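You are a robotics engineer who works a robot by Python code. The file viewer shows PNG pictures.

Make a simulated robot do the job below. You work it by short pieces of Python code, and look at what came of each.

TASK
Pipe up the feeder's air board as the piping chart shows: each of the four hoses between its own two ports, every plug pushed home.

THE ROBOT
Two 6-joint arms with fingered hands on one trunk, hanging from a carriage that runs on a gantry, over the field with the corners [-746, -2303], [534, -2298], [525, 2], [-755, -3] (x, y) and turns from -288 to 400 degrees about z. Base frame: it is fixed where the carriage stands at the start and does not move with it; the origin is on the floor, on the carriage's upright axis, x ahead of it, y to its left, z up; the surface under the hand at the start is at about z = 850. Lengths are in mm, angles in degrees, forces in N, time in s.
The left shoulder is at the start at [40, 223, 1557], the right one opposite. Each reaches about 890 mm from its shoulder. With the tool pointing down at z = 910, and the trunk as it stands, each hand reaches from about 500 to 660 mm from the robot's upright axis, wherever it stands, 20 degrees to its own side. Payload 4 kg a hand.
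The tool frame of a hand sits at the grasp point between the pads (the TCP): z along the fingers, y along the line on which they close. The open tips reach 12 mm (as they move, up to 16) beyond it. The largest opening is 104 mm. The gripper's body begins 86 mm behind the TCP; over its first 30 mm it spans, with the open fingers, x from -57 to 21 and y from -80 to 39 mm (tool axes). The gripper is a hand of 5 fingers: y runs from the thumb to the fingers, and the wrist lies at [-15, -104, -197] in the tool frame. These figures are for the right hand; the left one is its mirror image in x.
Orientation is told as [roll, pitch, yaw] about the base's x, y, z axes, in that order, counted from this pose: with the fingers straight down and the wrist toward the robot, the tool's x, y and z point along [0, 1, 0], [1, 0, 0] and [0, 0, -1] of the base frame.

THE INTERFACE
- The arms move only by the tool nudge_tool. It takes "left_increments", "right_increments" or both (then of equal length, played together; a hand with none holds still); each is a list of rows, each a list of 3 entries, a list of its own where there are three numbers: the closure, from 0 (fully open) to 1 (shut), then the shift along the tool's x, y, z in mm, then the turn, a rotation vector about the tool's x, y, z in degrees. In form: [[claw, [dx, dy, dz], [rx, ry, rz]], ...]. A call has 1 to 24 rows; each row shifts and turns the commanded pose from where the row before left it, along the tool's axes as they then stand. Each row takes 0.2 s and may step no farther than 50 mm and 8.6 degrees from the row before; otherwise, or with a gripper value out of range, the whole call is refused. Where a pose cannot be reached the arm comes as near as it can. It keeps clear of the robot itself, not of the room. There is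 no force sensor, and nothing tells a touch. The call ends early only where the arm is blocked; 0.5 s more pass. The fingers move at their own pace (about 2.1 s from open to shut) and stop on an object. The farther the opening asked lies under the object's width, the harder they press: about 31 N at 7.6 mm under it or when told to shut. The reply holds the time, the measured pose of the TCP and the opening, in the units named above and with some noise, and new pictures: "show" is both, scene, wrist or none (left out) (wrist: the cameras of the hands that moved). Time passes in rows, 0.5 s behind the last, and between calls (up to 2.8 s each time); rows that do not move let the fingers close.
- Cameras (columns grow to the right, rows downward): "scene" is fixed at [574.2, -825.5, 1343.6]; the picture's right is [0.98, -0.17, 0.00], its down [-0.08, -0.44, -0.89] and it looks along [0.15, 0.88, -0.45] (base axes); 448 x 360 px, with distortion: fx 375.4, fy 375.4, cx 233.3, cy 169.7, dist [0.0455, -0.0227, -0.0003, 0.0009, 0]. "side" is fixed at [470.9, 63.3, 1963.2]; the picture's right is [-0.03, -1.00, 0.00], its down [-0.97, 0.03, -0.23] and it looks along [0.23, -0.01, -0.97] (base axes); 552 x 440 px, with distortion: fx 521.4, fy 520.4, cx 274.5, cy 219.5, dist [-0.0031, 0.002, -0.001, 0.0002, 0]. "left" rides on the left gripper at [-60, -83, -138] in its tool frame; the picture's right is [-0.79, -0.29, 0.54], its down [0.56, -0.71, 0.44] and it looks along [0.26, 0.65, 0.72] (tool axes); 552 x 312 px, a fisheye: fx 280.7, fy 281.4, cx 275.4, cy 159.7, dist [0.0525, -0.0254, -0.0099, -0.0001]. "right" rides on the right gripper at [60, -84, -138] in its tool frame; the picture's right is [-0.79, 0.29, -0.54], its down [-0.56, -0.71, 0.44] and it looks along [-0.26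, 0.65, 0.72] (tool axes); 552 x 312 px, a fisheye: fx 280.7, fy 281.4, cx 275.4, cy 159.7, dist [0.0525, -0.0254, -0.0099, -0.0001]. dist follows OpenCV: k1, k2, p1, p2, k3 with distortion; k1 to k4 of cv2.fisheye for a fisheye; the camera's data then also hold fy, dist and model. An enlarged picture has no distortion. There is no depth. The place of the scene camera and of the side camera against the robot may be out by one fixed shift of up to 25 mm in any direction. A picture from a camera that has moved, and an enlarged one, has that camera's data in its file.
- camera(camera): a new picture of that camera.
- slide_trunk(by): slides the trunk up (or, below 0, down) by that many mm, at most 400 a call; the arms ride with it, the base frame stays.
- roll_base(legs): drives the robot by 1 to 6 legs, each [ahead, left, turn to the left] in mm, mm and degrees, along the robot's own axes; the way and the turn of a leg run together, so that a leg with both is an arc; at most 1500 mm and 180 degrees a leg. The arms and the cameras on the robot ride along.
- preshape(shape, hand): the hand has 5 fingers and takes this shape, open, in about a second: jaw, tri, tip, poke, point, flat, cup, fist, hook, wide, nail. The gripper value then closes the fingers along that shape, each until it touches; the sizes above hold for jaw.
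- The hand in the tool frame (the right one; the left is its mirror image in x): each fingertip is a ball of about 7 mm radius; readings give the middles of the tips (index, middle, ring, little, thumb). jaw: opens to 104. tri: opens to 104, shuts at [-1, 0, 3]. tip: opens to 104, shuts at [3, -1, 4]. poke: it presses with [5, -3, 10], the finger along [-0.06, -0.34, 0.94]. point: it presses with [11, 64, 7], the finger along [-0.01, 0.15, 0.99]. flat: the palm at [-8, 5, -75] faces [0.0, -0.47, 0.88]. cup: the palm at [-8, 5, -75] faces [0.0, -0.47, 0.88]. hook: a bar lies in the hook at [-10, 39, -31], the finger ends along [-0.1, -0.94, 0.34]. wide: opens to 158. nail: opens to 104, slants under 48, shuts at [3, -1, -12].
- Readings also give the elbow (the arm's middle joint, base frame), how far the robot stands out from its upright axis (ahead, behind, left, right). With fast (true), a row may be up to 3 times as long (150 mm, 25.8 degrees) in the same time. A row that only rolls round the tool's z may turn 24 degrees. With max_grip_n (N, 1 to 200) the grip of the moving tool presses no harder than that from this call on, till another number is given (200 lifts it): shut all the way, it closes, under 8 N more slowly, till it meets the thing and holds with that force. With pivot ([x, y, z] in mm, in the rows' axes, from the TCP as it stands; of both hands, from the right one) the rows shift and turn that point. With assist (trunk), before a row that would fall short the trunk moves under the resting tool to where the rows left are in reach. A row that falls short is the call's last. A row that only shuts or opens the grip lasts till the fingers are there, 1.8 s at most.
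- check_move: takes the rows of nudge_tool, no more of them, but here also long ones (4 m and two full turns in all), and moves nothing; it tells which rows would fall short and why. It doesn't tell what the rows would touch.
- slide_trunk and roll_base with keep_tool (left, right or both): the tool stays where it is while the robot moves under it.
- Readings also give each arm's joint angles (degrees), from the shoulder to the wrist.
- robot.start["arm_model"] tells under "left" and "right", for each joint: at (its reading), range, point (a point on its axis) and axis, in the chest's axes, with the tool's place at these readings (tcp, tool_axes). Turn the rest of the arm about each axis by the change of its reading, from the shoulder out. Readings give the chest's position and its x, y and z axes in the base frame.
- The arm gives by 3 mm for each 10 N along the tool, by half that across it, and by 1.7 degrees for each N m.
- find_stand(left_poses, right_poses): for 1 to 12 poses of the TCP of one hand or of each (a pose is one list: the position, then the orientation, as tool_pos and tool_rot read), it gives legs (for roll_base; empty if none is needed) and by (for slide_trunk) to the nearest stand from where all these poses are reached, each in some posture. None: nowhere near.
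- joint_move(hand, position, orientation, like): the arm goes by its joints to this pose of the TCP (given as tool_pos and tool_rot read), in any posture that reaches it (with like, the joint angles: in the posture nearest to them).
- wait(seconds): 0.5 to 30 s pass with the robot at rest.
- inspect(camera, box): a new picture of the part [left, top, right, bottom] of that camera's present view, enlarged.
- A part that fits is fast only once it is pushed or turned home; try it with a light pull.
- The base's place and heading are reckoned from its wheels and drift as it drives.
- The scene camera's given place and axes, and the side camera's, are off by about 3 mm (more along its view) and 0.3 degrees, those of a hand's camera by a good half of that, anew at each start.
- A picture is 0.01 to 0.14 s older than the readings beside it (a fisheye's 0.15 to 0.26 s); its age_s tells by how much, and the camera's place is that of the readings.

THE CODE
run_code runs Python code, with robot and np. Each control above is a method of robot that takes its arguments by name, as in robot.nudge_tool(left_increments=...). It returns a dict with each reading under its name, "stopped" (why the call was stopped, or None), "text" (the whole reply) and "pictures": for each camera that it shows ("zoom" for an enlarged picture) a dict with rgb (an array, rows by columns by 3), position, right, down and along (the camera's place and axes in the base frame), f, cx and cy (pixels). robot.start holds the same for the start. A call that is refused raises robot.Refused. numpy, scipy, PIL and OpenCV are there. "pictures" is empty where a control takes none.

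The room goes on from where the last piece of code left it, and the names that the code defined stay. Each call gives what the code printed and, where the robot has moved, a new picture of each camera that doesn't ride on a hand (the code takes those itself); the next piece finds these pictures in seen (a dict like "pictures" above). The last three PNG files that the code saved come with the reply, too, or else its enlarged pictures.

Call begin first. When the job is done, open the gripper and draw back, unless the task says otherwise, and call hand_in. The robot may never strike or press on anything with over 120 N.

Request:
begin()

```text
The code runs in /workdir/runs/start0.
time: 0.0
left_tool_pos: [431.5, 306.2, 1205.5]
left_tool_rot: [0.0, 0.1, 0.1]
left_opening: 103.7
left_shape: jaw
left_fingertips: [[-10.9, 58.3, 3.2], [9.5, 58.7, 4.2], [31.2, 59.7, -0.1], [55.6, 55.1, -18.3], [0.7, -58.8, 2.0]]
left_joint angles: [-0.5, 12.9, 0.0, 131.6, 10.2, -93.3, 8.5]
left_elbow: [66.2, 300.4, 1222.5]
right_tool_pos: [602.8, -157.4, 981.9]
right_tool_rot: [0.0, 0.0, -0.2]
right_opening: 103.6
right_shape: jaw
right_fingertips: [[10.7, 58.4, 3.2], [-9.6, 59.3, 3.6], [-31.1, 58.6, 1.2], [-54.8, 55.4, -17.9], [-0.5, -58.3, 1.9]]
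right_joint angles: [21.8, -12.0, 0.0, 57.4, -17.2, -43.2, 9.6]
right_elbow: [192.3, -150.4, 1257.0]
trunk travel left (down, up): [-730.0, 70.0]
robot x, y, heading: [-0.7, -0.9, -0.1]
stands out: [678.0, 94.0, 368.0, 289.0]
chest position: [0.3, -0.7, 1556.8]
chest axes: [[1.0, 0.0, 0.0], [0.0, 1.0, 0.0], [0.0, 0.0, 1.0]]
at 0 s; pictures: scene, side
```

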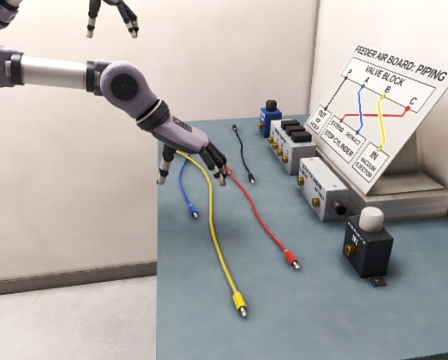

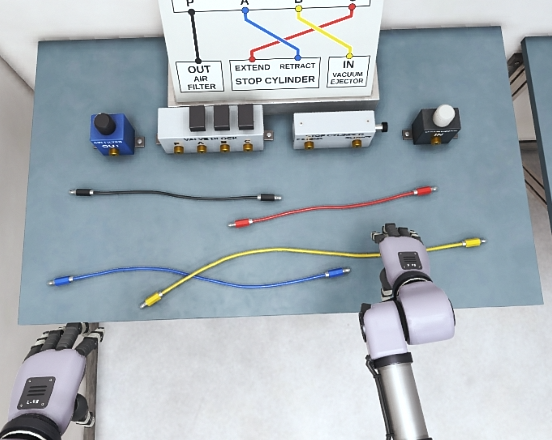

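```python
from PIL import Image
print(robot.start.keys())
print(robot.start['arm_model'])
def save(p,name):
    Image.fromarray(p['rgb']).save(name)
r=robot.inspect(camera='side',box=[150,0,400,170]); save(r['pictures']['zoom'],'a.png'); print({k:v for k,v in r['pictures']['zoom'].items() if k!='rgb'}, r['pictures']['zoom']['rgb'].shape)
r=robot.inspect(camera='scene',box=[250,30,448,230]); save(r['pictures']['zoom'],'b.png')
r=robot.inspect(camera='side',box=[80,90,280,220]); save(r['pictures']['zoom'],'c.png')
print(r['text'])
```

```text
dict_keys(['stopped', 'text', 'time', 'left_tool_pos', 'left_tool_rot', 'left_opening', 'left_shape', 'left_fingertips', 'left_joint angles', 'left_elbow', 'right_tool_pos', 'right_tool_rot', 'right_opening', 'right_shape', 'right_fingertips', 'right_joint angles', 'right_elbow', 'trunk travel left (down, up)', 'robot x, y, heading', 'stands out', 'chest position', 'chest axes', 'pictures', 'arm_model'])
{'left': {'at': [-0.48, 12.87, 0.0, 131.57, 10.2, -93.33, 8.51], 'range': [[-66.0, 170.0], [-23.0, 147.0], [0.0, 0.0], [2.0, 144.0], [-164.0, 164.0], [-115.0, 115.0], [-172.0, 172.0]], 'point': [[40.0, 152.4, 0.0], [40.0, 223.0, 0.0], [39.2, 246.0, -100.6], [67.5, 299.7, -335.7], [161.8, 290.1, -294.6], [327.5, 320.9, -154.5], [360.6, 320.9, -198.4]], 'axis': [[0.0, -1.0, 0.0], [1.0, 0.0, -0.0084], [0.0, 0.0, 0.0], [-0.0019, -0.9749, -0.2228], [-0.7535, 0.1478, -0.6406], [-0.1183, -0.989, -0.0891], [-0.6018, 0.0, 0.7986]], 'slides': [False, False, False, False, False, False, False], 'tcp': [431.9, 305.9, -351.8], 'tool_axes': [[0.0001, 1.0, 0.0], [1.0, -0.0001, 0.0], [0.0, 0.0, -1.0]]}, 'right': {'at': [21.85, -12.02, 0.0, 57.38, -17.16, -43.17, 9.56], 'range': [[-66.0, 170.0], [-23.0, 147.0], [0.0, 0.0], [2.0, 144.0], [-164.0, 164.0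], [-115.0, 115.0], [-172.0, 172.0]], 'point': [[40.0, -152.3, 0.0], [40.0, -223.0, 0.0], [77.6, -201.5, -93.7], [193.4, -151.3, -301.1], [284.2, -134.9, -347.7], [497.8, -173.1, -378.4], [530.9, -173.1, -422.3]], 'axis': [[0.0, -1.0, 0.0], [-0.9282, 0.0, -0.3722], [0.0, 0.0, 0.0], [0.0775, -0.9781, -0.1933], [0.978, 0.1122, -0.1758], [0.1312, -0.9863, 0.1002], [0.6023, -0.001, -0.7983]], 'slides': [False, False, False, False, False, False, False], 'tcp': [602.4, -158.2, -575.6], 'tool_axes': [[0.0015, 1.0, -0.0001], [1.0, -0.0015, 0.0006], [0.0006, -0.0001, -1.0]]}}
{'position': array([ 470.9,   63.3, 1963.2]), 'right': array([-0.0323, -0.9995,  0.    ]), 'down': array([-0.9731,  0.0314, -0.2282]), 'along': array([ 0.2281, -0.0074, -0.9736]), 'f': 1151.3, 'cx': 274.9, 'cy': 494.5, 'age_s': 0.095} (443, 552, 3)
2.76 times; it has an f, cx and cy of its own
at 0 s; pictures: a.png, b.png, c.png
```

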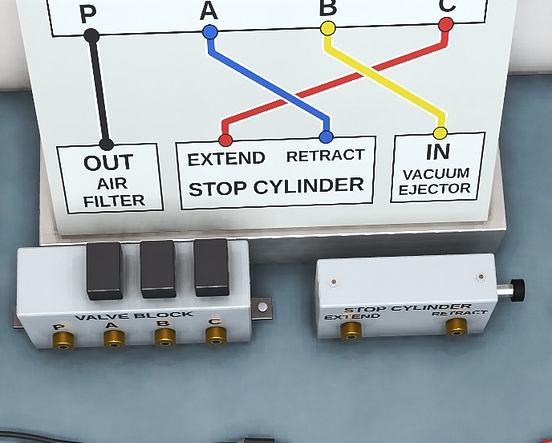

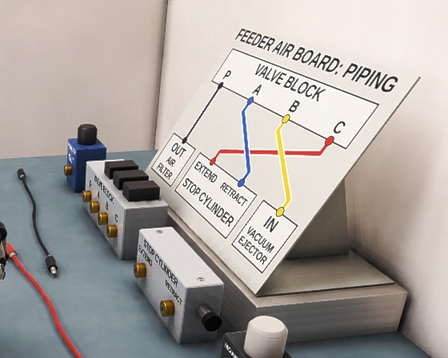

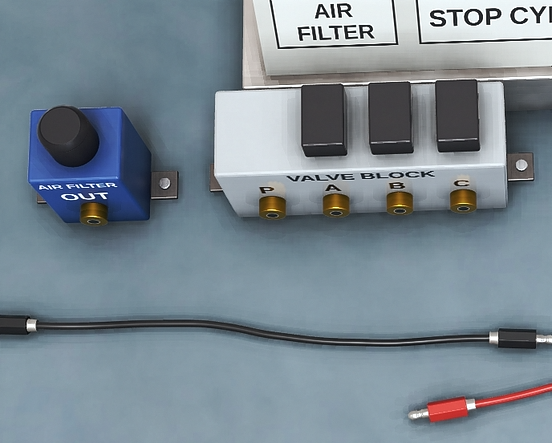

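```python
def zoom(cam,box,name=None):
    r=robot.inspect(camera=cam,box=box); p=r['pictures']['zoom']
    if name: save(p,name)
    return p
z1=zoom('scene',[210,270,290,334],'a.png')
z2=zoom('scene',[320,200,410,290],'b.png')
z3=zoom('side',[390,90,490,170],'c.png')
```

```text
at 0 s; pictures: a.png, b.png, c.png
```

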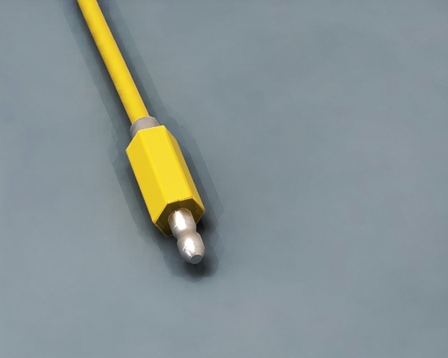

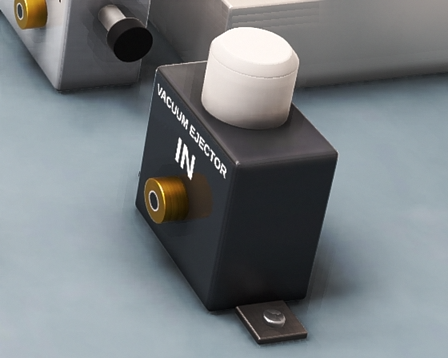

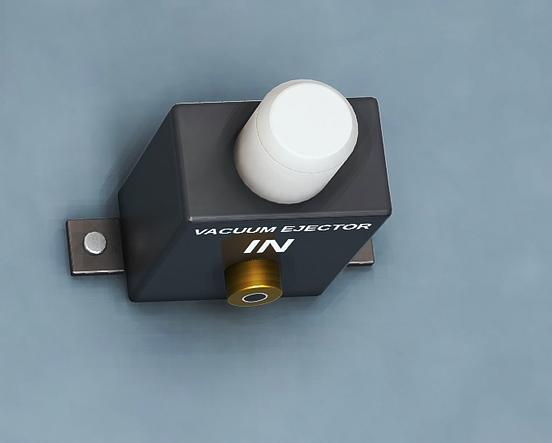

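```python
import cv2
from scipy.spatial.transform import Rotation as Rot
np.set_printoptions(precision=2,suppress=True,linewidth=160)
pl=robot.camera(camera='left')['pictures']['left']; pr=robot.camera(camera='right')['pictures']['right']
print({k:v for k,v in pr.items() if k!='rgb'})
print({k:v for k,v in robot.start['pictures']['scene'].items() if k!='rgb'})
def up(p,name,s=2):
    Image.fromarray(p['rgb']).resize((p['rgb'].shape[1]*s,p['rgb'].shape[0]*s),Image.LANCZOS).save(name)
up(pl,'a.png'); up(pr,'b.png')
```

```text
{'position': array([ 518.5,  -99.2, 1118.7]), 'right': array([ 0.29, -0.79,  0.54]), 'down': array([-0.71, -0.56, -0.44]), 'along': array([ 0.65, -0.26, -0.72]), 'f': 280.7, 'cx': 275.4, 'cy': 159.7, 'fy': 281.4, 'dist': array([ 0.05, -0.03, -0.01, -0.  ]), 'model': 'fisheye', 'age_s': 0.223}
{'position': array([ 574.2, -825.5, 1343.6]), 'right': array([ 0.98, -0.17,  0.  ]), 'down': array([-0.08, -0.44, -0.89]), 'along': array([ 0.15,  0.88, -0.45]), 'f': 375.4, 'cx': 233.3, 'cy': 169.7, 'fy': 375.4, 'dist': array([ 0.05, -0.02, -0.  ,  0.  ,  0.  ]), 'model': 'radial', 'age_s': 0.087}
at 0 s; pictures: a.png, b.png
```

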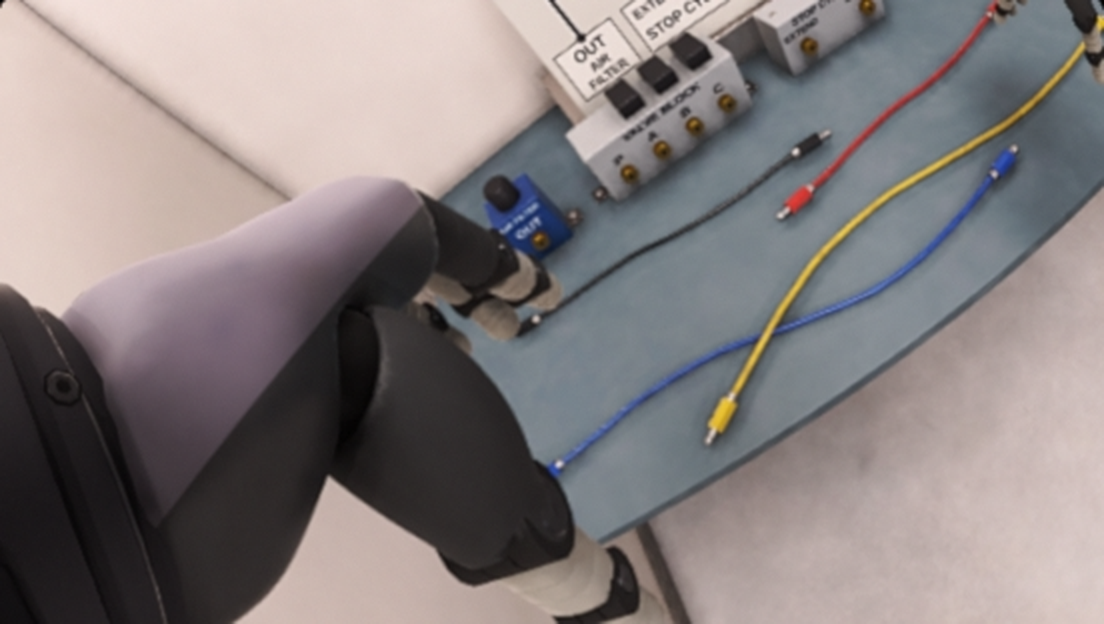

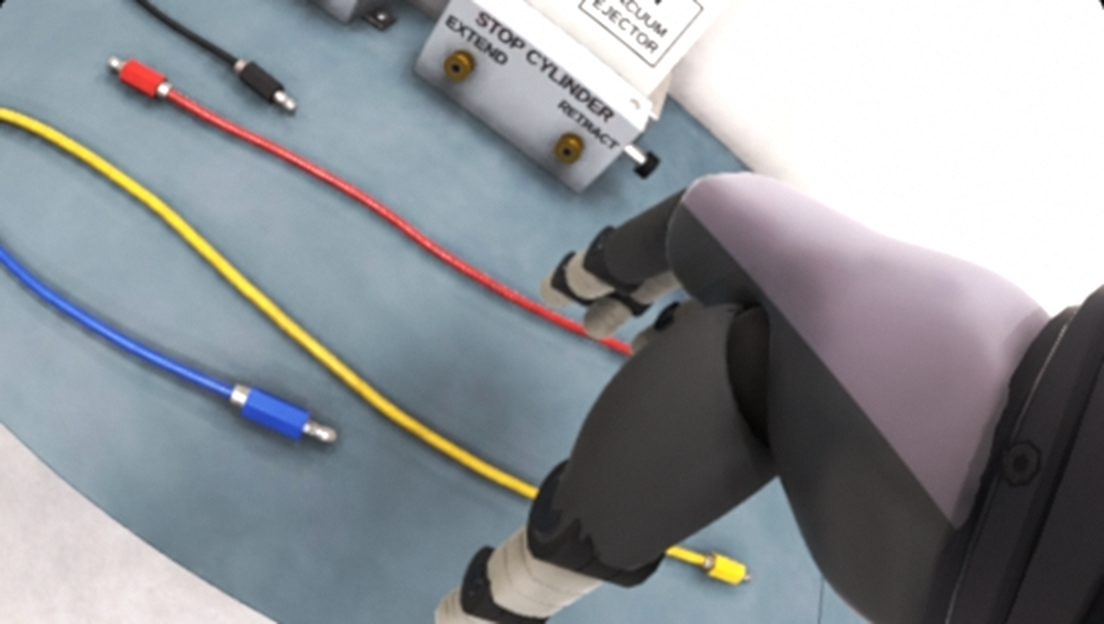

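```python
R0=np.array([[0,1,0],[1,0,0],[0,0,-1.]]).T
def rpy2R(r): return Rot.from_euler('xyz',r,degrees=True).as_matrix()@R0
def R2rpy(R): return Rot.from_matrix(R@R0.T).as_euler('xyz',degrees=True)
def Kof(p): return np.array([[p['f'],0,p['cx']],[0,p.get('fy',p['f']),p['cy']],[0,0,1.]])
def Rc(p):
    M=np.array([p['right'],p['down'],p['along']],float).T
    U,S,Vt=np.linalg.svd(M); return U@Vt
def ray(p,u,v):
    K=Kof(p); pt=np.array([[[u,v]]],float)
    if p.get('model')=='fisheye': x=cv2.fisheye.undistortPoints(pt,K,np.array(p['dist'],float))[0,0]
    elif p.get('model')=='radial': x=cv2.undistortPoints(pt,K,np.array(p['dist'],float))[0,0]
    else: x=np.array([(u-p['cx'])/p['f'],(v-p['cy'])/p['f']])
    d=Rc(p)@np.array([x[0],x[1],1.]); return np.array(p['position'],float),d/np.linalg.norm(d)
def proj(p,X):
    X=np.atleast_2d(np.array(X,float)); c=(X-p['position'])@Rc(p); K=Kof(p)
    if p.get('model')=='fisheye': o=cv2.fisheye.projectPoints(c[None],np.zeros(3),np.zeros(3),K,np.array(p['dist'],float))[0][0]
    elif p.get('model')=='radial': o=cv2.projectPoints(c,np.zeros(3),np.zeros(3),K,np.array(p['dist'],float))[0][:,0]
    else: o=c[:,:2]/c[:,2:]*p['f']+[p['cx'],p['cy']]
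    return o[0] if len(o)==1 else o
def onz(p,u,v,z):
    o,d=ray(p,u,v); return o+d*(z-o[2])/d[2]
def tri(*obs):
    A=np.zeros((3,3)); b=np.zeros(3); rs=[ray(*o) for o in obs]
    for o,d in rs:
        M=np.eye(3)-np.outer(d,d); A+=M; b+=M@o
    X=np.linalg.solve(A,b)
    return X,np.array([np.linalg.norm(np.cross(X-o,d)) for o,d in rs])
S0=robot.start['pictures']['side']; C0=robot.start['pictures']['scene']
print('IN',tri((z2,153,200),(z3,255,297)))
print('EXT',tri((pl,404,23),(pr,228.5,33)), tri((pl,404,23),(pr,228.5,33),(S0,309,146)))
print('red L tip',tri((pl,390,108),(pr,54,31.5)),tri((pl,390,108),(pr,54,31.5),(S0,228,225)))
print('blue R tip',tri((pl,508,73),(pr,167,218)),tri((pl,508,73),(pr,167,218),(S0,350,270)))
for n,uv in dict(blkL=(70,192),blkR=(281,198),redL=(228,225),redR=(438,188),bluL=(49,283),bluR=(350,270),yelL=(141,307),yelR=(486,241)).items():
    print(n,onz(S0,*uv,857))
for n,uv in dict(OUT=(114,153),P=(178,150),A=(202,149),B=(225,148),C=(247,147),EXT=(309,146),RET=(357,144),IN=(436,142)).items():
    print(n,onz(S0,*uv,890))
```

```text
IN (array([ 881.84, -304.27,  889.94]), array([0.48, 0.48]))
EXT (array([884.09, -40.48, 884.48]), array([1.95, 1.95])) (array([886.02, -35.56, 883.67]), array([5.94, 4.7 , 9.61]))
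red L tip (array([715.02, 136.31, 859.8 ]), array([1.56, 1.56])) (array([719.62, 144.68, 855.35]), array([ 9.36,  4.  , 11.85]))
blue R tip (array([ 611.86, -113.82,  860.03]), array([0.02, 0.02])) (array([ 611.21, -108.62,  863.44]), array([2.75, 5.05, 7.51]))
blkL [806.88 504.12 857.  ]
blkR [778.25  39.04 857.  ]
redL [721.01 156.34 857.  ]
redR [ 789.89 -308.61  857.  ]
bluL [606.77 537.33 857.  ]
bluR [ 614.13 -102.32  857.  ]
yelL [550.19 340.95 857.  ]
yelR [ 667.38 -399.89  857.  ]
OUT [882.57 400.04 890.  ]
P [885.06 260.62 890.  ]
A [885.69 208.25 890.  ]
B [886.4  158.03 890.  ]
C [887.17 109.96 890.  ]
EXT [885.11 -25.55 890.  ]
RET [ 886.35 -130.73  890.  ]
IN [ 885.36 -304.    890.  ]
at 0 s; pictures: none, as the robot has not moved
```

```python
ST={}
def upd(r):
    for k,v in r.items():
        if k not in('pictures','text'): ST[k]=v
    if r.get('stopped'): print('STOPPED:',r['stopped'])
    return r
upd(robot.start)
for sh in ['tip','nail','tri']:
    r=upd(robot.preshape(shape=sh,hand='right')); print(sh,r['right_opening'],r['right_fingertips'])
    for c in [0.65,0.87]:
        r=upd(robot.nudge_tool(right_increments=[[c,[0,0,0],[0,0,0]]])); print('  ',c,r['right_opening'],r['right_fingertips'])
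print(r['text'])
p=robot.camera(camera='right')['pictures']['right']; up(p,'a.png')
zoom('scene',[130,80,270,200],'b.png');
```

```text
tip 99.2 [[11.6, 56.2, 2.8], [-10.5, -3.7, -41.9], [-25.0, -7.6, -50.9], [-42.0, -11.0, -54.9], [-0.5, -58.3, 1.9]]
   0.65 36.2 [[7.8, 25.0, 4.2], [-9.8, -4.2, -46.5], [-25.7, -6.2, -55.5], [-41.2, -9.4, -62.5], [-0.1, -25.3, 2.6]]
   0.87 11.0 [[6.1, 10.9, 4.7], [-10.2, -4.5, -48.0], [-25.2, -7.1, -56.3], [-41.2, -9.4, -62.5], [0.0, -12.4, 3.0]]
nail 92.5 [[10.8, 56.6, 3.0], [-9.9, -4.2, -47.1], [-25.2, -7.1, -56.3], [-41.2, -9.4, -62.5], [-0.7, -57.7, 2.0]]
   0.65 35.5 [[7.6, 23.4, -11.5], [-9.9, -4.2, -47.9], [-25.3, -7.5, -55.5], [-41.9, -9.5, -62.4], [0.7, -24.7, -12.7]]
   0.87 12.2 [[6.5, 13.6, -11.8], [-10.2, -3.8, -47.0], [-26.1, -7.9, -54.9], [-41.8, -9.9, -62.0], [0.1, -15.5, -12.5]]
tri 95.8 [[11.2, 58.0, 3.5], [-9.6, 56.0, 3.6], [-26.1, -7.9, -54.9], [-41.8, -9.9, -62.0], [-0.7, -58.8, 2.3]]
   0.65 36.3 [[7.9, 24.8, 4.4], [-9.5, 24.9, 4.2], [-26.0, -6.7, -55.2], [-41.8, -9.9, -62.0], [0.3, -26.4, 2.9]]
   0.87 14.7 [[5.9, 10.1, 1.9], [-10.0, 10.4, 1.6], [-26.3, -6.7, -56.8], [-41.5, -9.8, -63.5], [0.8, -8.0, 1.0]]
time: 12.9
left_tool_pos: [431.5, 306.2, 1205.5]
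left_tool_rot: [0.0, 0.1, 0.1]
left_opening: 103.7
left_shape: jaw
left_fingertips: [[-10.9, 58.3, 3.2], [9.5, 58.7, 4.2], [31.2, 59.7, -0.1], [55.6, 55.1, -18.3], [0.7, -58.8, 2.0]]
left_joint angles: [-0.5, 12.9, 0.0, 131.6, 10.2, -93.3, 8.5]
left_elbow: [66.2, 300.4, 1222.5]
right_tool_pos: [602.8, -157.4, 981.9]
right_tool_rot: [0.0, 0.0, -0.2]
right_opening: 14.7
right_shape: tri
right_fingertips: [[5.9, 10.1, 1.9], [-10.0, 10.4, 1.6], [-26.3, -6.7, -56.8], [-41.5, -9.8, -63.5], [0.8, -8.0, 1.0]]
right_joint angles: [21.9, -12.0, 0.0, 57.4, -17.2, -43.2, 9.6]
right_elbow: [192.3, -150.4, 1257.0]
right joints allow a turn about the tool's z of: [0.0, -70.0]
trunk travel left (down, up): [-730.0, 70.0]
robot x, y, heading: [-0.7, -0.9, -0.1]
stands out: [654.0, 94.0, 368.0, 289.0]
chest position: [0.3, -0.7, 1556.8]
chest axes: [[1.0, 0.0, 0.0], [0.0, 1.0, 0.0], [0.0, 0.0, 1.0]]
at 13 s; pictures: scene, side, a.png, b.png
```

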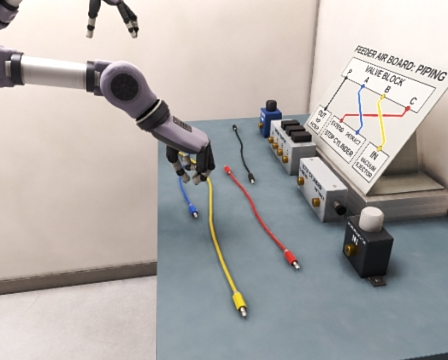

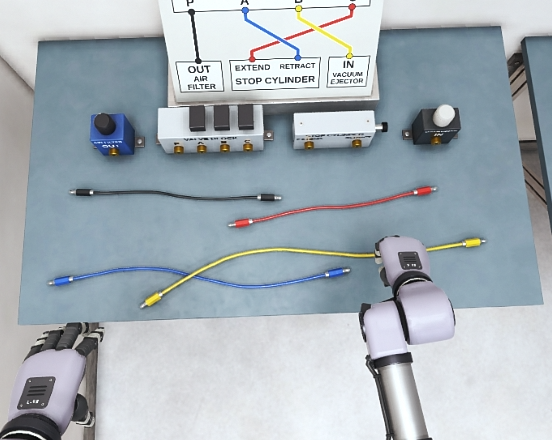

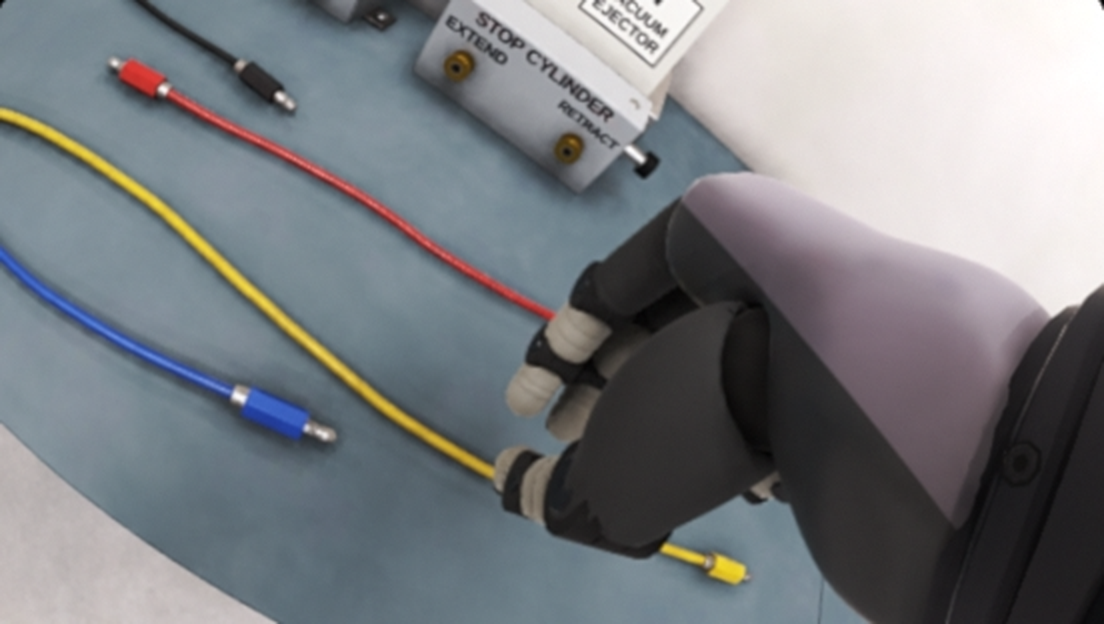

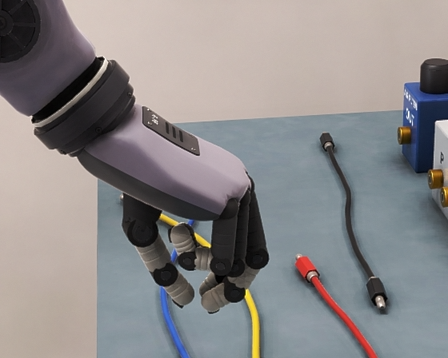

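```python
r=upd(robot.nudge_tool(right_increments=[[0.87,[0,0,0],[0,0,0]]])); print(r['right_opening'],r['right_fingertips'])
za=zoom('right',[100,185,180,230],'a.png'); print(za['rgb'].shape,za['f'])
zb=zoom('right',[200,0,340,100],'b.png')
zc=zoom('side',[315,255,360,290],'c.png')
```

```text
14.3 [[6.3, 14.3, 2.6], [-9.7, 12.7, 3.8], [-26.2, -7.1, -55.3], [-42.2, -9.2, -62.4], [-0.6, -15.1, 2.6]]
(552, 552, 3) 1488.9
at 13 s; pictures: scene, side, a.png, b.png, c.png
```

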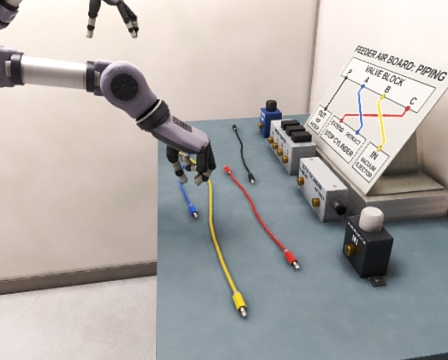

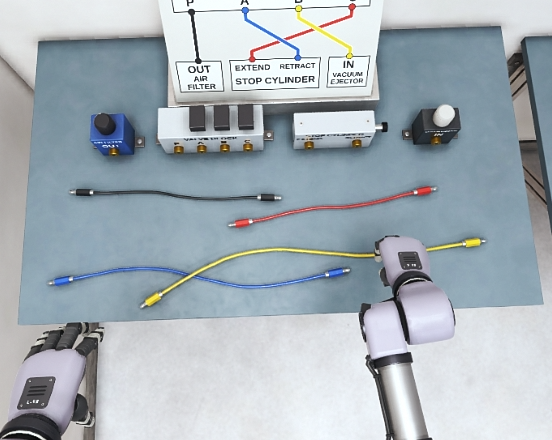

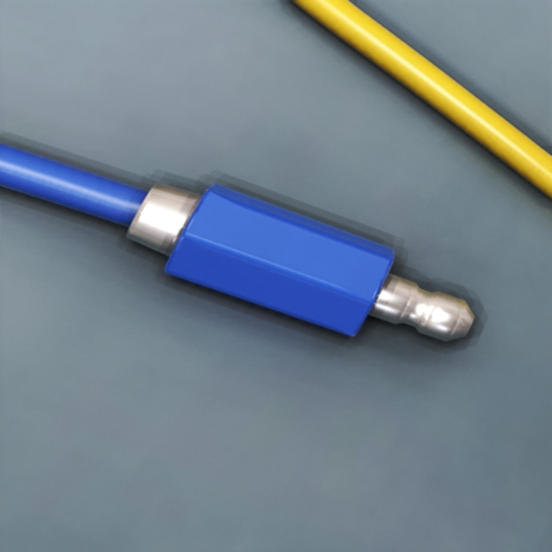

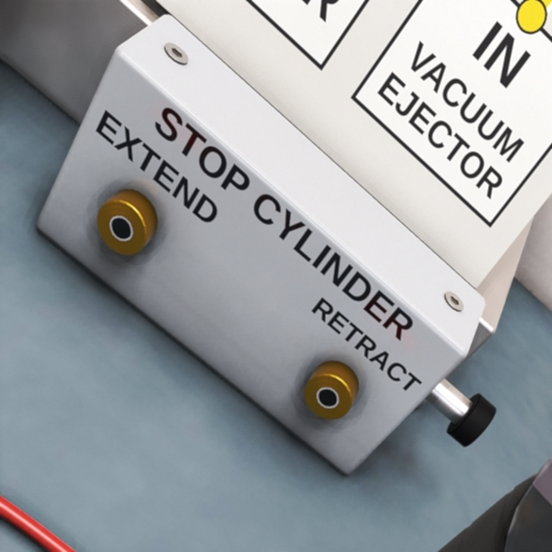

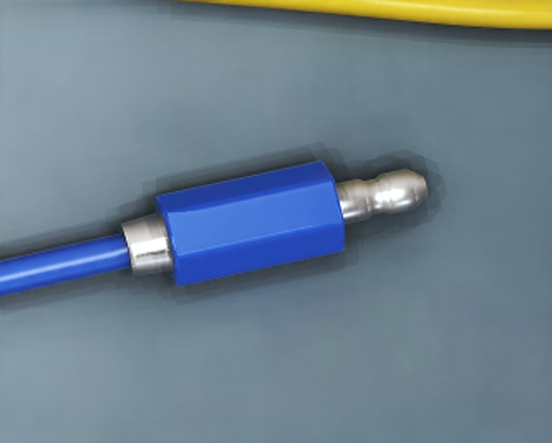

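```python
for n,uv in dict(tip=(472,320),hexf=(374,293),hexb=(188,232),ferr=(142,212),s1=(216,185),s2=(167,272),n1=(447,293),n2=(437,337)).items(): print(n,onz(za,*uv,858))
for n,uv in dict(tip=(427,185),hexf=(338,205),hexb=(165,240),ferr=(127,249),s1=(157,195),s2=(178,285)).items(): print(n,onz(zc,*uv,858))
AM=robot.start['arm_model']
def fk(h,q,full=False):
    m=AM[h]; R=np.eye(3); t=np.zeros(3); pts=[]; axs=[]
    for i in range(7):
        a=np.array(m['axis'][i],float); p=np.array(m['point'][i],float)
        pts.append(R@p+t); axs.append(R@a)
        if i==2: continue
        Ri=Rot.from_rotvec(a/np.linalg.norm(a)*np.radians(q[i]-m['at'][i])).as_matrix()
        t=R@(p-Ri@p)+t; R=R@Ri
    P=R@np.array(m['tcp'])+t; Rt=R@np.array(m['tool_axes']).T
    return (P,Rt,np.array(pts),np.array(axs)) if full else (P,Rt)
IDX=[0,1,3,4,5,6]
def ik(h,P,R,q0,it=60):
    q=np.array(q0,float); rg=np.array(AM[h]['range'])
    for k in range(it):
        p,r,pts,axs=fk(h,q,True)
        e=np.r_[P-p,200*Rot.from_matrix(R@r.T).as_rotvec()]
        if np.linalg.norm(e)<0.3: return q,True
        J=np.array([np.r_[np.cross(axs[i],p-pts[i]),200*axs[i]] for i in IDX]).T
        dq=np.degrees(J.T@np.linalg.solve(J@J.T+100*np.eye(6),e)); m=np.abs(dq).max()
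        if m>20: dq*=20/m
        q[IDX]+=dq; q=np.clip(q,rg[:,0],rg[:,1])
    return q,False
def toChest(P,R,st):
    Rz=Rot.from_euler('z',st[2],degrees=True).as_matrix()
    return Rz.T@(np.array(P)-[st[0],st[1],st[3]]),Rz.T@R
def iks(h,P,R,st,n=8,seed=0):
    rng=np.random.default_rng(seed); rg=np.array(AM[h]['range']); out=[]
    Pc,Rch=toChest(P,R,st)
    for k in range(n):
        q0=rg[:,0]+(rg[:,1]-rg[:,0])*rng.uniform(.1,.9,7); q0[0]=rng.uniform(-10,60); q0[1]=rng.uniform(-10,50)
        q,ok=ik(h,Pc,Rch,q0)
        if ok and not any(np.abs(q-o).max()<3 for o in out): out.append(q)
    return out
print(fk('right',ST['right_joint angles'],True))
print(fk('left',[0]*7,True)); print(fk('right',[0]*7,True))
```

```text
tip [ 612.73 -114.75  858.  ]
hexf [608.75 -99.12 858.  ]
hexb [603.04 -70.67 858.  ]
ferr [602.36 -63.56 858.  ]
s1 [611.54 -69.38 858.  ]
s2 [596.29 -72.05 858.  ]
n1 [ 614.62 -108.85  858.  ]
n2 [ 607.46 -111.47  858.  ]
tip [ 615.02 -101.9   858.  ]
hexf [612.03 -86.23 858.  ]
hexb [606.92 -55.87 858.  ]
ferr [605.57 -49.19 858.  ]
s1 [614.79 -54.92 858.  ]
s2 [599.05 -57.68 858.  ]
(array([ 602.93, -158.59, -575.  ]), array([[ 0.,  1.,  0.],
       [ 1., -0., -0.],
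       [-0.,  0., -1.]]), array([[  40.  , -152.3 ,    0.  ],
       [  40.  , -223.  ,    0.  ],
       [  77.68, -201.54,  -93.67],
       [ 193.67, -151.42, -300.99],
       [ 284.53, -135.05, -347.48],
       [ 498.17, -173.3 , -377.87],
       [ 531.3 , -173.35, -421.74]]), array([[ 0.  , -1.  ,  0.  ],
       [-0.93,  0.  , -0.37],
       [ 0.  ,  0.  ,  0.  ],
       [ 0.08, -0.98, -0.19],
       [ 0.98,  0.11, -0.17],
       [ 0.13, -0.99,  0.1 ],
       [ 0.6 , -0.  , -0.8 ]]))
(array([   4.73,  270.63, -873.37]), array([[-0. ,  0.8, -0.6],
       [ 1. ,  0. ,  0. ],
       [ 0. , -0.6, -0.8]]), array([[  40.  ,  152.4 ,    0.  ],
       [  40.  ,  223.  ,    0.  ],
       [  40.04,  223.01, -103.2 ],
       [  70.31,  223.05, -344.11],
       [  40.12,  223.04, -442.92],
       [  40.09,  285.6 , -652.97],
       [  40.1 ,  285.61, -707.95]]), array([[ 0., -1.,  0.],
       [ 1.,  0., -0.],
       [ 0.,  0.,  0.],
       [-0., -1., -0.],
       [-0., -0.,  1.],
       [ 0., -1., -0.],
       [-0., -0.,  1.]]))
(array([   4.75, -270.51, -873.37]), array([[ 0. ,  0.8, -0.6],
       [ 1. , -0. ,  0. ],
       [-0. , -0.6, -0.8]]), array([[  40.  , -152.3 ,    0.  ],
       [  40.  , -223.  ,    0.  ],
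       [  40.03, -223.  , -103.23],
       [  70.32, -222.96, -344.11],
       [  40.05, -222.97, -442.95],
       [  40.03, -285.59, -652.97],
       [  40.02, -285.53, -707.95]]), array([[ 0., -1.,  0.],
       [-1.,  0., -0.],
       [ 0.,  0.,  0.],
       [-0., -1.,  0.],
       [ 0., -0., -1.],
       [ 0., -1., -0.],
       [ 0., -0., -1.]]))
at 13 s; pictures: none, as the robot has not moved
```

```python
import time
def fast_fk_setup(h):
    P,R,pts,axs=fk(h,[0]*7,True); return P,R,pts,axs/np.maximum(np.linalg.norm(axs,axis=1,keepdims=True),1e-9)
Z={h:fast_fk_setup(h) for h in('left','right')}
def rod(a,th):
    K=np.array([[0,-a[2],a[1]],[a[2],0,-a[0]],[-a[1],a[0],0]]); return np.eye(3)+np.sin(th)[:,None,None]*K+(1-np.cos(th))[:,None,None]*(K@K)
def bfk(h,Q):
    P0,Rr,pts,axs=Z[h]; N=len(Q); R=np.tile(np.eye(3),(N,1,1)); t=np.zeros((N,3)); PP=[];AA=[]
    for i in IDX:
        PP.append(R@pts[i]+t); AA.append(R@axs[i]); Ri=rod(axs[i],np.radians(Q[:,i]))
        t=np.einsum('nij,nj->ni',R,pts[i]-Ri@pts[i])+t; R=R@Ri
    return R@P0+t,R@Rr,np.stack(PP,1),np.stack(AA,1)
def bik(h,P,R,Q,it=40):
    Q=Q.copy(); rg=np.array(AM[h]['range'])
    for k in range(it):
        p,r,pts,axs=bfk(h,Q)
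        e=np.concatenate([P-p,200*Rot.from_matrix(R@r.transpose(0,2,1)).as_rotvec()],1)
        J=np.concatenate([np.cross(axs,p[:,None]-pts),200*axs],2).transpose(0,2,1)
        dq=np.degrees((J.transpose(0,2,1)@np.linalg.solve(J@J.transpose(0,2,1)+100*np.eye(6),e[...,None]))[...,0])
        m=np.abs(dq).max(1,keepdims=True); dq*=np.minimum(1,20/np.maximum(m,1e-9))
        Q[:,IDX]+=dq; Q=np.clip(Q,rg[:,0],rg[:,1])
    ok=np.linalg.norm(e,axis=1)<1
    marg=np.minimum(Q-rg[:,0],rg[:,1]-Q)[:,IDX].min(1)
    return Q,ok,marg,np.linalg.svd(J,compute_uv=False)[:,-1]
def yawscan(h,P,st,yaws,seeds=None):
    seeds=seeds or [[20,10,0,70,a,b,c] for a in(-90,0,90) for b in(-60,60) for c in (-90,0,90)]
    PP=[];RR=[];QQ=[]
    for y in yaws:
        pc,rc=toChest(P,rpy2R([0,0,y]),st)
        for s in seeds: PP.append(pc);RR.append(rc);QQ.append(s)
    Q,ok,mg,sv=bik(h,np.array(PP),np.array(RR),np.array(QQ,float)); n=len(seeds)
    for i,y in enumerate(yaws):
        out=[]
        for j in range(i*n,i*n+n):
            if ok[j] and not any(np.abs(Q[j]-Q[o]).max()<3 for o in out): out.append(j)
        print(y,[(Q[j][IDX].round().astype(int).tolist(),int(sv[j])) for j in out])
t=time.time()
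for st in [(350,0,0,1556),(350,0,0,1400),(450,0,0,1450)]:
    print(st); yawscan('left',[850,245,890],st,range(-180,181,30))
print(time.time()-t)
```

```text
(350, 0, 0, 1556)
-180 []
-150 []
-120 []
-90 []
-60 [([22, 7, 49, 46, -60, -81], 56), ([25, 14, 25, -116, 52, 74], 39)]
-30 [([11, 4, 63, 30, -45, -46], 72), ([13, 13, 45, -124, 37, 111], 47)]
0 [([7, -3, 63, -5, -33, 2], 58), ([7, 11, 60, -162, 31, 169], 48)]
30 [([9, -7, 54, -43, -36, 58], 51), ([8, 5, 67, 161, 44, -139], 77)]
60 [([16, -10, 41, -56, -53, 95], 62), ([14, -1, 62, 142, 61, -105], 81)]
90 [([32, -11, 15, -52, -65, 127], 23), ([28, -3, 41, 138, 74, -75], 41)]
120 []
150 []
180 []
(350, 0, 0, 1400)
-180 []
-150 [([44, 11, 31, -159, 110, 21], 39)]
-120 [([34, 6, 59, 38, -112, -115], 66), ([36, 15, 41, -140, 104, 49], 61)]
-90 [([23, 10, 77, 47, -99, -86], 92), ([25, 19, 56, -127, 90, 77], 84)]
-60 [([13, 10, 90, 42, -84, -58], 103), ([14, 21, 71, -124, 74, 107], 94)]
-30 [([6, 5, 98, 23, -71, -30], 98), ([7, 21, 85, -138, 61, 143], 83)]
0 [([3, -4, 98, -4, -64, -1], 97)]
30 [([4, -12, 91, -31, -64, 33], 90)]
60 [([9, -16, 81, -49, -74, 67], 98), ([8, -1, 97, 147, 86, -123], 98)]
90 [([18, -16, 68, -52, -91, 96], 100), ([17, -5, 87, 137, 101, -98], 109)]
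120 [([29, -14, 54, -41, -106, 126], 80), ([27, -3, 71, 143, 115, -69], 85)]
150 [([39, -10, 41, -22, -114, 156], 56)]
180 []
(450, 0, 0, 1450)
-180 []
-150 [([21, 13, 59, -153, 115, 25], 86)]
-120 [([14, 7, 80, 41, -112, -113], 96), ([16, 18, 62, -134, 103, 52], 92)]
-90 [([5, 12, 92, 49, -95, -86], 104), ([7, 22, 71, -121, 86, 78], 100)]
-60 [([-4, 12, 101, 44, -77, -59], 93), ([-3, 24, 82, -119, 66, 105], 87)]
-30 [([-11, 6, 107, 24, -63, -32], 91), ([-10, 24, 93, -134, 51, 142], 70)]
0 [([-14, -5, 105, -4, -55, -2], 91)]
30 [([-13, -13, 99, -34, -54, 35], 78)]
60 [([-7, -17, 90, -52, -66, 70], 87), ([-8, -2, 107, 147, 79, -120], 90)]
90 [([1, -18, 80, -55, -85, 97], 106), ([0, -6, 99, 137, 96, -96], 97)]
120 [([11, -16, 70, -46, -103, 124], 103), ([9, -4, 88, 142, 113, -69], 103)]
150 []
180 []
0.36963438987731934
at 13 s; pictures: none, as the robot has not moved
```

```python
GR={'left':0.0,'right':0.87}
def pose(h): return np.array(ST[h+'_tool_pos'],float),rpy2R(ST[h+'_tool_rot'])
def rows_to(P0,Ra,P1,Rb,g,step=40,ang=8):
    rv=Rot.from_matrix(Ra.T@Rb).as_rotvec()
    n=max(1,int(np.ceil(max(np.linalg.norm(P1-P0)/step,np.degrees(np.linalg.norm(rv))/ang))))
    rows=[]; R=Ra
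    for i in range(n):
        d=R.T@((P1-P0)/n); rows.append([float(g),[float(x) for x in d],[float(x) for x in np.degrees(rv)/n]]); R=R@Rot.from_rotvec(rv/n).as_matrix()
    return rows
def show(h): print(h,'t',ST['time'],ST[h+'_tool_pos'],ST[h+'_tool_rot'],'open',ST[h+'_opening'],'q',ST[h+'_joint angles'],'chest',ST['chest position'],ST['robot x, y, heading'])
def play(h,rows,**kw):
    for i in range(0,len(rows),24):
        r=upd(robot.nudge_tool(**{h+'_increments':rows[i:i+24]},**kw))
        if r['stopped']: print(r['text']); break
    return r
def move(h,P=None,rpy=None,g=None,step=40,ang=8,R=None,quiet=False,**kw):
    P0,Ra=pose(h)
    P1=P0 if P is None else np.array(P,float); Rb=R if R is not None else (Ra if rpy is None else rpy2R(rpy))
    if g is not None: GR[h]=g
    r=play(h,rows_to(P0,Ra,P1,Rb,GR[h],step,ang),**kw)
    if not quiet: show(h)
    return r
def dmove(h,d,g=None,step=40,**kw):
    P0,Ra=pose(h); return move(h,P0+np.array(d,float),None,g,step,**kw)
def check(h,P,rpy):
    P0,Ra=pose(h); r=robot.check_move(**{h+'_increments':rows_to(P0,Ra,np.array(P,float),rpy2R(rpy),GR[h])[:24]}); print(r['text'])
dmove('right',[0,0,100])
check('right',[430,-306,1205],[0,0,0])
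r=move('right',[430,-306,1205],[0,0,0])
print('chart top',onz(C0,356,46,1150))
```

```text
right t 13.8 [601.0, -158.6, 994.8] [0.0, -0.1, -0.2] open 14.4 q [21.2, -12.4, 0.0, 61.1, -16.7, -46.1, 8.4] chest [0.3, -0.7, 1556.8] [-0.7, -0.9, -0.1]
right hand would fall short: row 1, 2, 3, 4, 5, 6, 7, 8 (row 1: the arm would meet the robot's body; short by 39.0 mm and 0.0 degrees; another posture of the arm reaches the last pose; with assist the robot looks for a place from which the rows are in reach)
right fingertips at the last pose, as now bent (base frame): [[446.0, -299.0, 1203.0], [446.0, -316.0, 1202.0], [425.0, -332.0, 1261.0], [422.0, -348.0, 1268.0], [418.0, -306.0, 1203.0]]
right t 14.1 [601.1, -158.4, 994.9] [0.0, 0.0, -0.2] open 14.4 q [21.2, -12.4, 0.0, 61.1, -16.7, -46.1, 8.4] chest [0.3, -0.7, 1556.8] [-0.7, -0.9, -0.1]
chart top [1189.9   370.25 1150.  ]
at 14 s; pictures: scene, side
```

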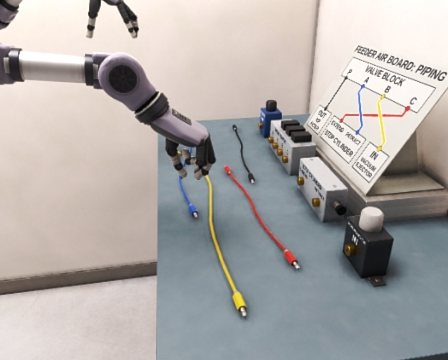

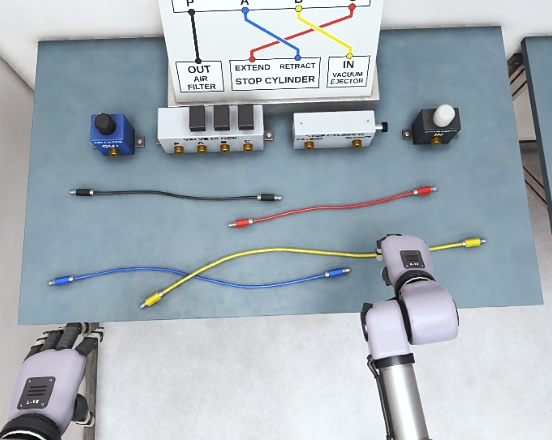

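```python
def check(h,P,rpy,pr=True):
    P0,Ra=pose(h); r=robot.check_move(**{h+'_increments':rows_to(P0,Ra,np.array(P,float),rpy2R(rpy),GR[h])[:24]})
    if pr: print(r['text'].split('\n')[0])
    return r
r=check('right',[590,-306,1030],[0,0,0]); print({k:v for k,v in r.items() if k!='text'})
r=move('right',[590,-306,1030],[0,0,0])
check('right',[430,-306,1205],[0,0,0])
r=move('right',[430,-306,1205],[0,0,0])
print(r['text'])
```

```text
every row is in reach
{'stopped': None, 'every row is in reach': '', 'right fingertips at the last pose, as now bent (base frame)': [[606.0, -300.0, 1027.0], [606.0, -317.0, 1026.0], [585.0, -333.0, 1085.0], [582.0, -349.0, 1092.0], [578.0, -307.0, 1027.0]], 'pictures': {}}
right t 15.4 [592.5, -307.6, 1030.8] [0.1, 0.0, -0.1] open 14.4 q [18.7, 4.6, 0.0, 74.5, 5.3, -56.2, -1.4] chest [0.4, -0.5, 1556.8] [-0.7, -0.8, -0.1]
every row is in reach
right t 17.0 [429.6, -305.8, 1203.5] [-0.2, -0.3, 0.5] open 14.4 q [-1.2, 12.8, 0.0, 132.0, 10.1, -92.9, 8.2] chest [0.3, -0.7, 1556.7] [-0.7, -0.9, -0.1]
time: 17.0
left_tool_pos: [431.6, 306.2, 1205.4]
left_tool_rot: [0.0, 0.1, 0.1]
left_opening: 103.7
left_shape: jaw
left_fingertips: [[-10.9, 58.3, 3.2], [9.5, 58.7, 4.2], [31.2, 59.7, -0.1], [55.6, 55.1, -18.3], [0.7, -58.8, 2.0]]
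left_joint angles: [-0.5, 12.9, 0.0, 131.6, 10.3, -93.3, 8.5]
left_elbow: [69.8, 298.4, 1220.8]
right_tool_pos: [429.6, -305.8, 1203.5]
right_tool_rot: [-0.2, -0.3, 0.5]
right_opening: 14.4
right_shape: tri
right_fingertips: [[6.3, 14.3, 2.6], [-10.1, 13.9, 4.5], [-26.2, -7.1, -55.3], [-42.2, -9.2, -62.4], [-0.6, -15.1, 2.6]]
right_joint angles: [-1.2, 12.8, 0.0, 132.0, 10.1, -92.9, 8.2]
right_elbow: [63.4, -299.2, 1221.0]
right joints allow a turn about the tool's z of: [50.0, -100.0]
trunk travel left (down, up): [-730.0, 70.0]
robot x, y, heading: [-0.7, -0.9, -0.1]
stands out: [508.0, 94.0, 368.0, 367.0]
chest position: [0.3, -0.7, 1556.7]
chest axes: [[1.0, 0.0, 0.0], [0.0, 1.0, 0.0], [0.0, 0.0, 1.0]]
at 17 s; pictures: scene, side
```

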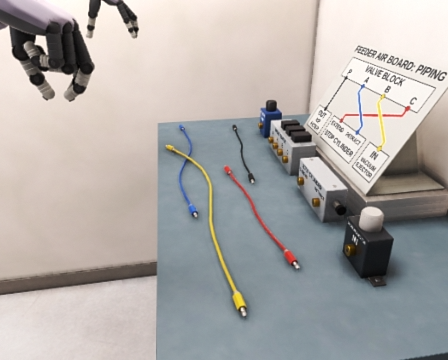

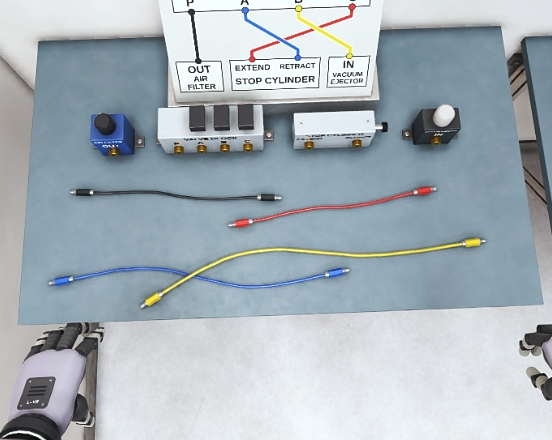

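```python
S1=seen['side']; C1=seen['scene']
print('wall base',onz(C1,0,294,0),onz(C1,155,276,0))
print('table corners',[onz(S1,*uv,850).round() for uv in [(19,323),(38,41),(499,26),(543,304)]])
o,d=ray(C1,313,60); print('corner ray',[ (o+d*(y-o[1])/d[1]).round() for y in (700,800,900,1000)])
r=upd(robot.preshape(shape='tri',hand='left'))
GR['left']=0.7
r=upd(robot.nudge_tool(left_increments=[[0.7,[0,0,0],[0,0,0]]]))
r=upd(robot.roll_base(legs=[[250,0,0]])); print(r['text'])
```

```text
wall base [-286.24  703.3     0.  ] [436.4  693.13   0.  ]
table corners [array([525., 598., 850.]), array([1187.,  605.,  850.]), array([1192., -499.,  850.]), array([ 529., -506.,  850.])]
corner ray [array([1178.,  700., 1047.]), array([1218.,  800., 1028.]), array([1257.,  900., 1008.]), array([1297., 1000.,  989.])]
time: 22.0
left_tool_pos: [681.3, 305.0, 1205.3]
left_tool_rot: [0.0, 0.1, 0.0]
left_opening: 30.2
left_shape: tri
left_fingertips: [[-8.3, 23.1, 3.2], [9.7, 23.6, 3.6], [25.2, -7.5, -56.5], [41.8, -8.4, -61.4], [0.1, -23.1, 3.6]]
left_joint angles: [-0.5, 12.9, 0.0, 131.6, 10.2, -93.3, 8.5]
left_elbow: [318.0, 298.3, 1222.0]
right_tool_pos: [677.6, -305.9, 1203.7]
right_tool_rot: [0.0, 0.0, 0.3]
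right_opening: 14.4
right_shape: tri
right_fingertips: [[6.3, 14.3, 2.6], [-10.1, 13.9, 4.5], [-26.2, -7.1, -55.3], [-42.2, -9.2, -62.4], [-0.6, -15.1, 2.6]]
right_joint angles: [-1.1, 12.9, 0.0, 132.0, 10.3, -93.2, 8.3]
right_elbow: [315.2, -301.6, 1221.1]
trunk travel left (down, up): [-730.0, 70.0]
robot x, y, heading: [250.5, 1.1, -0.1]
stands out: [492.0, 94.0, 368.0, 367.0]
chest position: [250.1, 0.1, 1556.4]
chest axes: [[1.0, -0.0014, 0.0001], [0.0014, 1.0, 0.0], [-0.0001, 0.0, 1.0]]
at 22 s; pictures: scene, side
```

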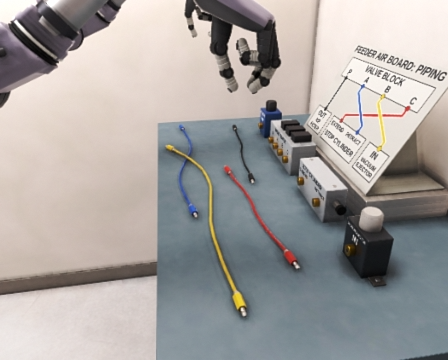

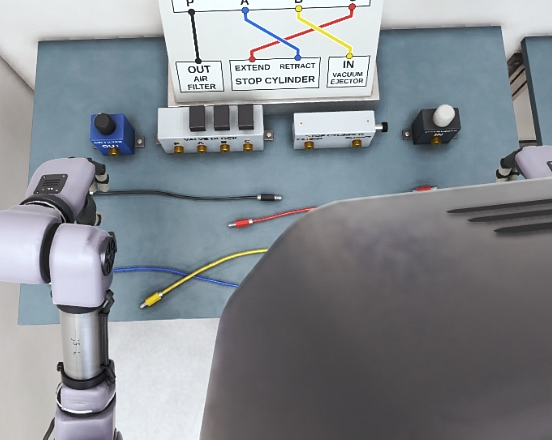

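```python
def stand(): 
    c=ST['chest position']; return (c[0],c[1],ST['robot x, y, heading'][2],c[2])
def q_at(h,P,rpy,st=None,q0=None):
    st=st or stand(); pc,rc=toChest(P,rpy2R(rpy),st)
    Q,ok,mg,sv=bik(h,pc[None],rc[None],np.array([q0 if q0 is not None else [10,10,0,90,0,-60,0]],float),it=60)
    return Q[0][IDX].round().astype(int).tolist(),bool(ok[0]),int(sv[0])
for st in [(380,-170,0,1400),(380,-170,0,1450),(330,-170,0,1400),(380,-170,0,1500)]:
    print(st,[q_at('left',P,[0,0,y],st) for P,y in [([776,56,862],0),([776,56,980],0),([800,245,960],90),([870,245,890],90)]])
r=upd(robot.slide_trunk(by=-110)); 
r=upd(robot.roll_base(legs=[[110,-170,0]])); show('left'); show('right')
```

```text
(380, -170, 0, 1400) [([-14, -10, 110, -7, -58, -4], True, 91), ([-9, -14, 128, -10, -81, -9], True, 72), ([7, 7, 99, -31, -103, 81], True, 102), ([17, 5, 73, -33, -89, 89], True, 106)]
(380, -170, 0, 1450) [([-14, -8, 100, -7, -49, -2], True, 85), ([-13, -12, 121, -8, -71, -7], True, 83), ([5, 6, 92, -31, -96, 86], True, 108), ([17, 4, 63, -33, -81, 94], True, 95)]
(330, -170, 0, 1400) [([-6, -8, 102, -7, -59, -2], True, 93), ([-2, -12, 120, -9, -81, -6], True, 81), ([15, 6, 89, -32, -101, 82], True, 110), ([26, 4, 59, -33, -85, 91], True, 90)]
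(380, -170, 0, 1500) [([-12, -7, 89, -7, -40, 0], True, 72), ([-14, -10, 113, -7, -62, -5], True, 90), ([4, 5, 84, -32, -88, 91], True, 108), ([20, 4, 49, -35, -72, 101], True, 77)]
left t 25.8 [790.9, 134.1, 1095.1] [0.0, -0.1, -0.3] open 30.2 q [-0.5, 12.9, 0.0, 131.6, 10.2, -93.4, 8.5] chest [356.8, -170.8, 1446.0] [359.8, -170.1, -0.4]
right t 25.8 [786.7, -476.3, 1093.3] [0.0, 0.0, 0.2] open 14.4 q [-1.0, 12.9, 0.0, 132.0, 10.3, -93.2, 8.3] chest [356.8, -170.8, 1446.0] [359.8, -170.1, -0.4]
at 26 s; pictures: scene, side
```

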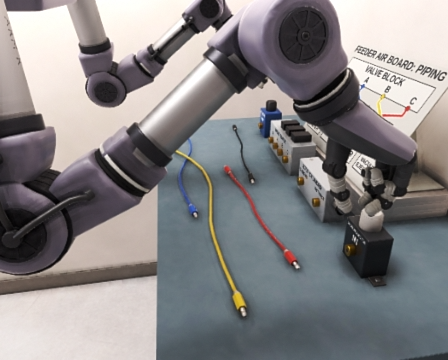

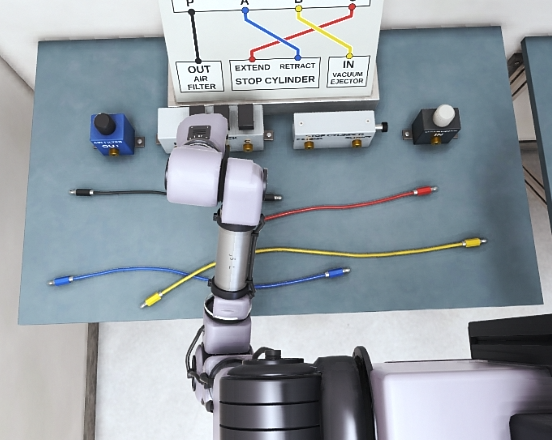

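```python
r=upd(robot.roll_base(legs=[[0,-60,0]])); r=upd(robot.wait(seconds=1)); show('left')
def cam(h,name=None):
    p=robot.camera(camera=h)['pictures'][h]
    if name: up(p,name)
    return p
def zoomat(c,X,half=40,name=None,p=None):
    p=p or cam(c); u,v=proj(p,X); H,W=p['rgb'].shape[:2]
    box=[int(max(0,u-half)),int(max(0,v-half)),int(min(W,u+half)),int(min(H,v+half))]
    return zoom(c,box,name)
p1=cam('left','a.png')
zv1=zoomat('left',[884,175,887],70,'b.png',p1)
zk1=zoomat('left',[776,56,858],40,'c.png',p1)
```

```text
left t 28.1 [789.4, 74.4, 1094.7] [0.0, -0.1, -0.3] open 30.2 q [-0.5, 12.9, 0.0, 131.6, 10.2, -93.4, 8.6] chest [356.9, -231.1, 1446.9] [357.6, -233.5, -0.4]
at 28 s; pictures: scene, side, a.png, b.png, c.png
```

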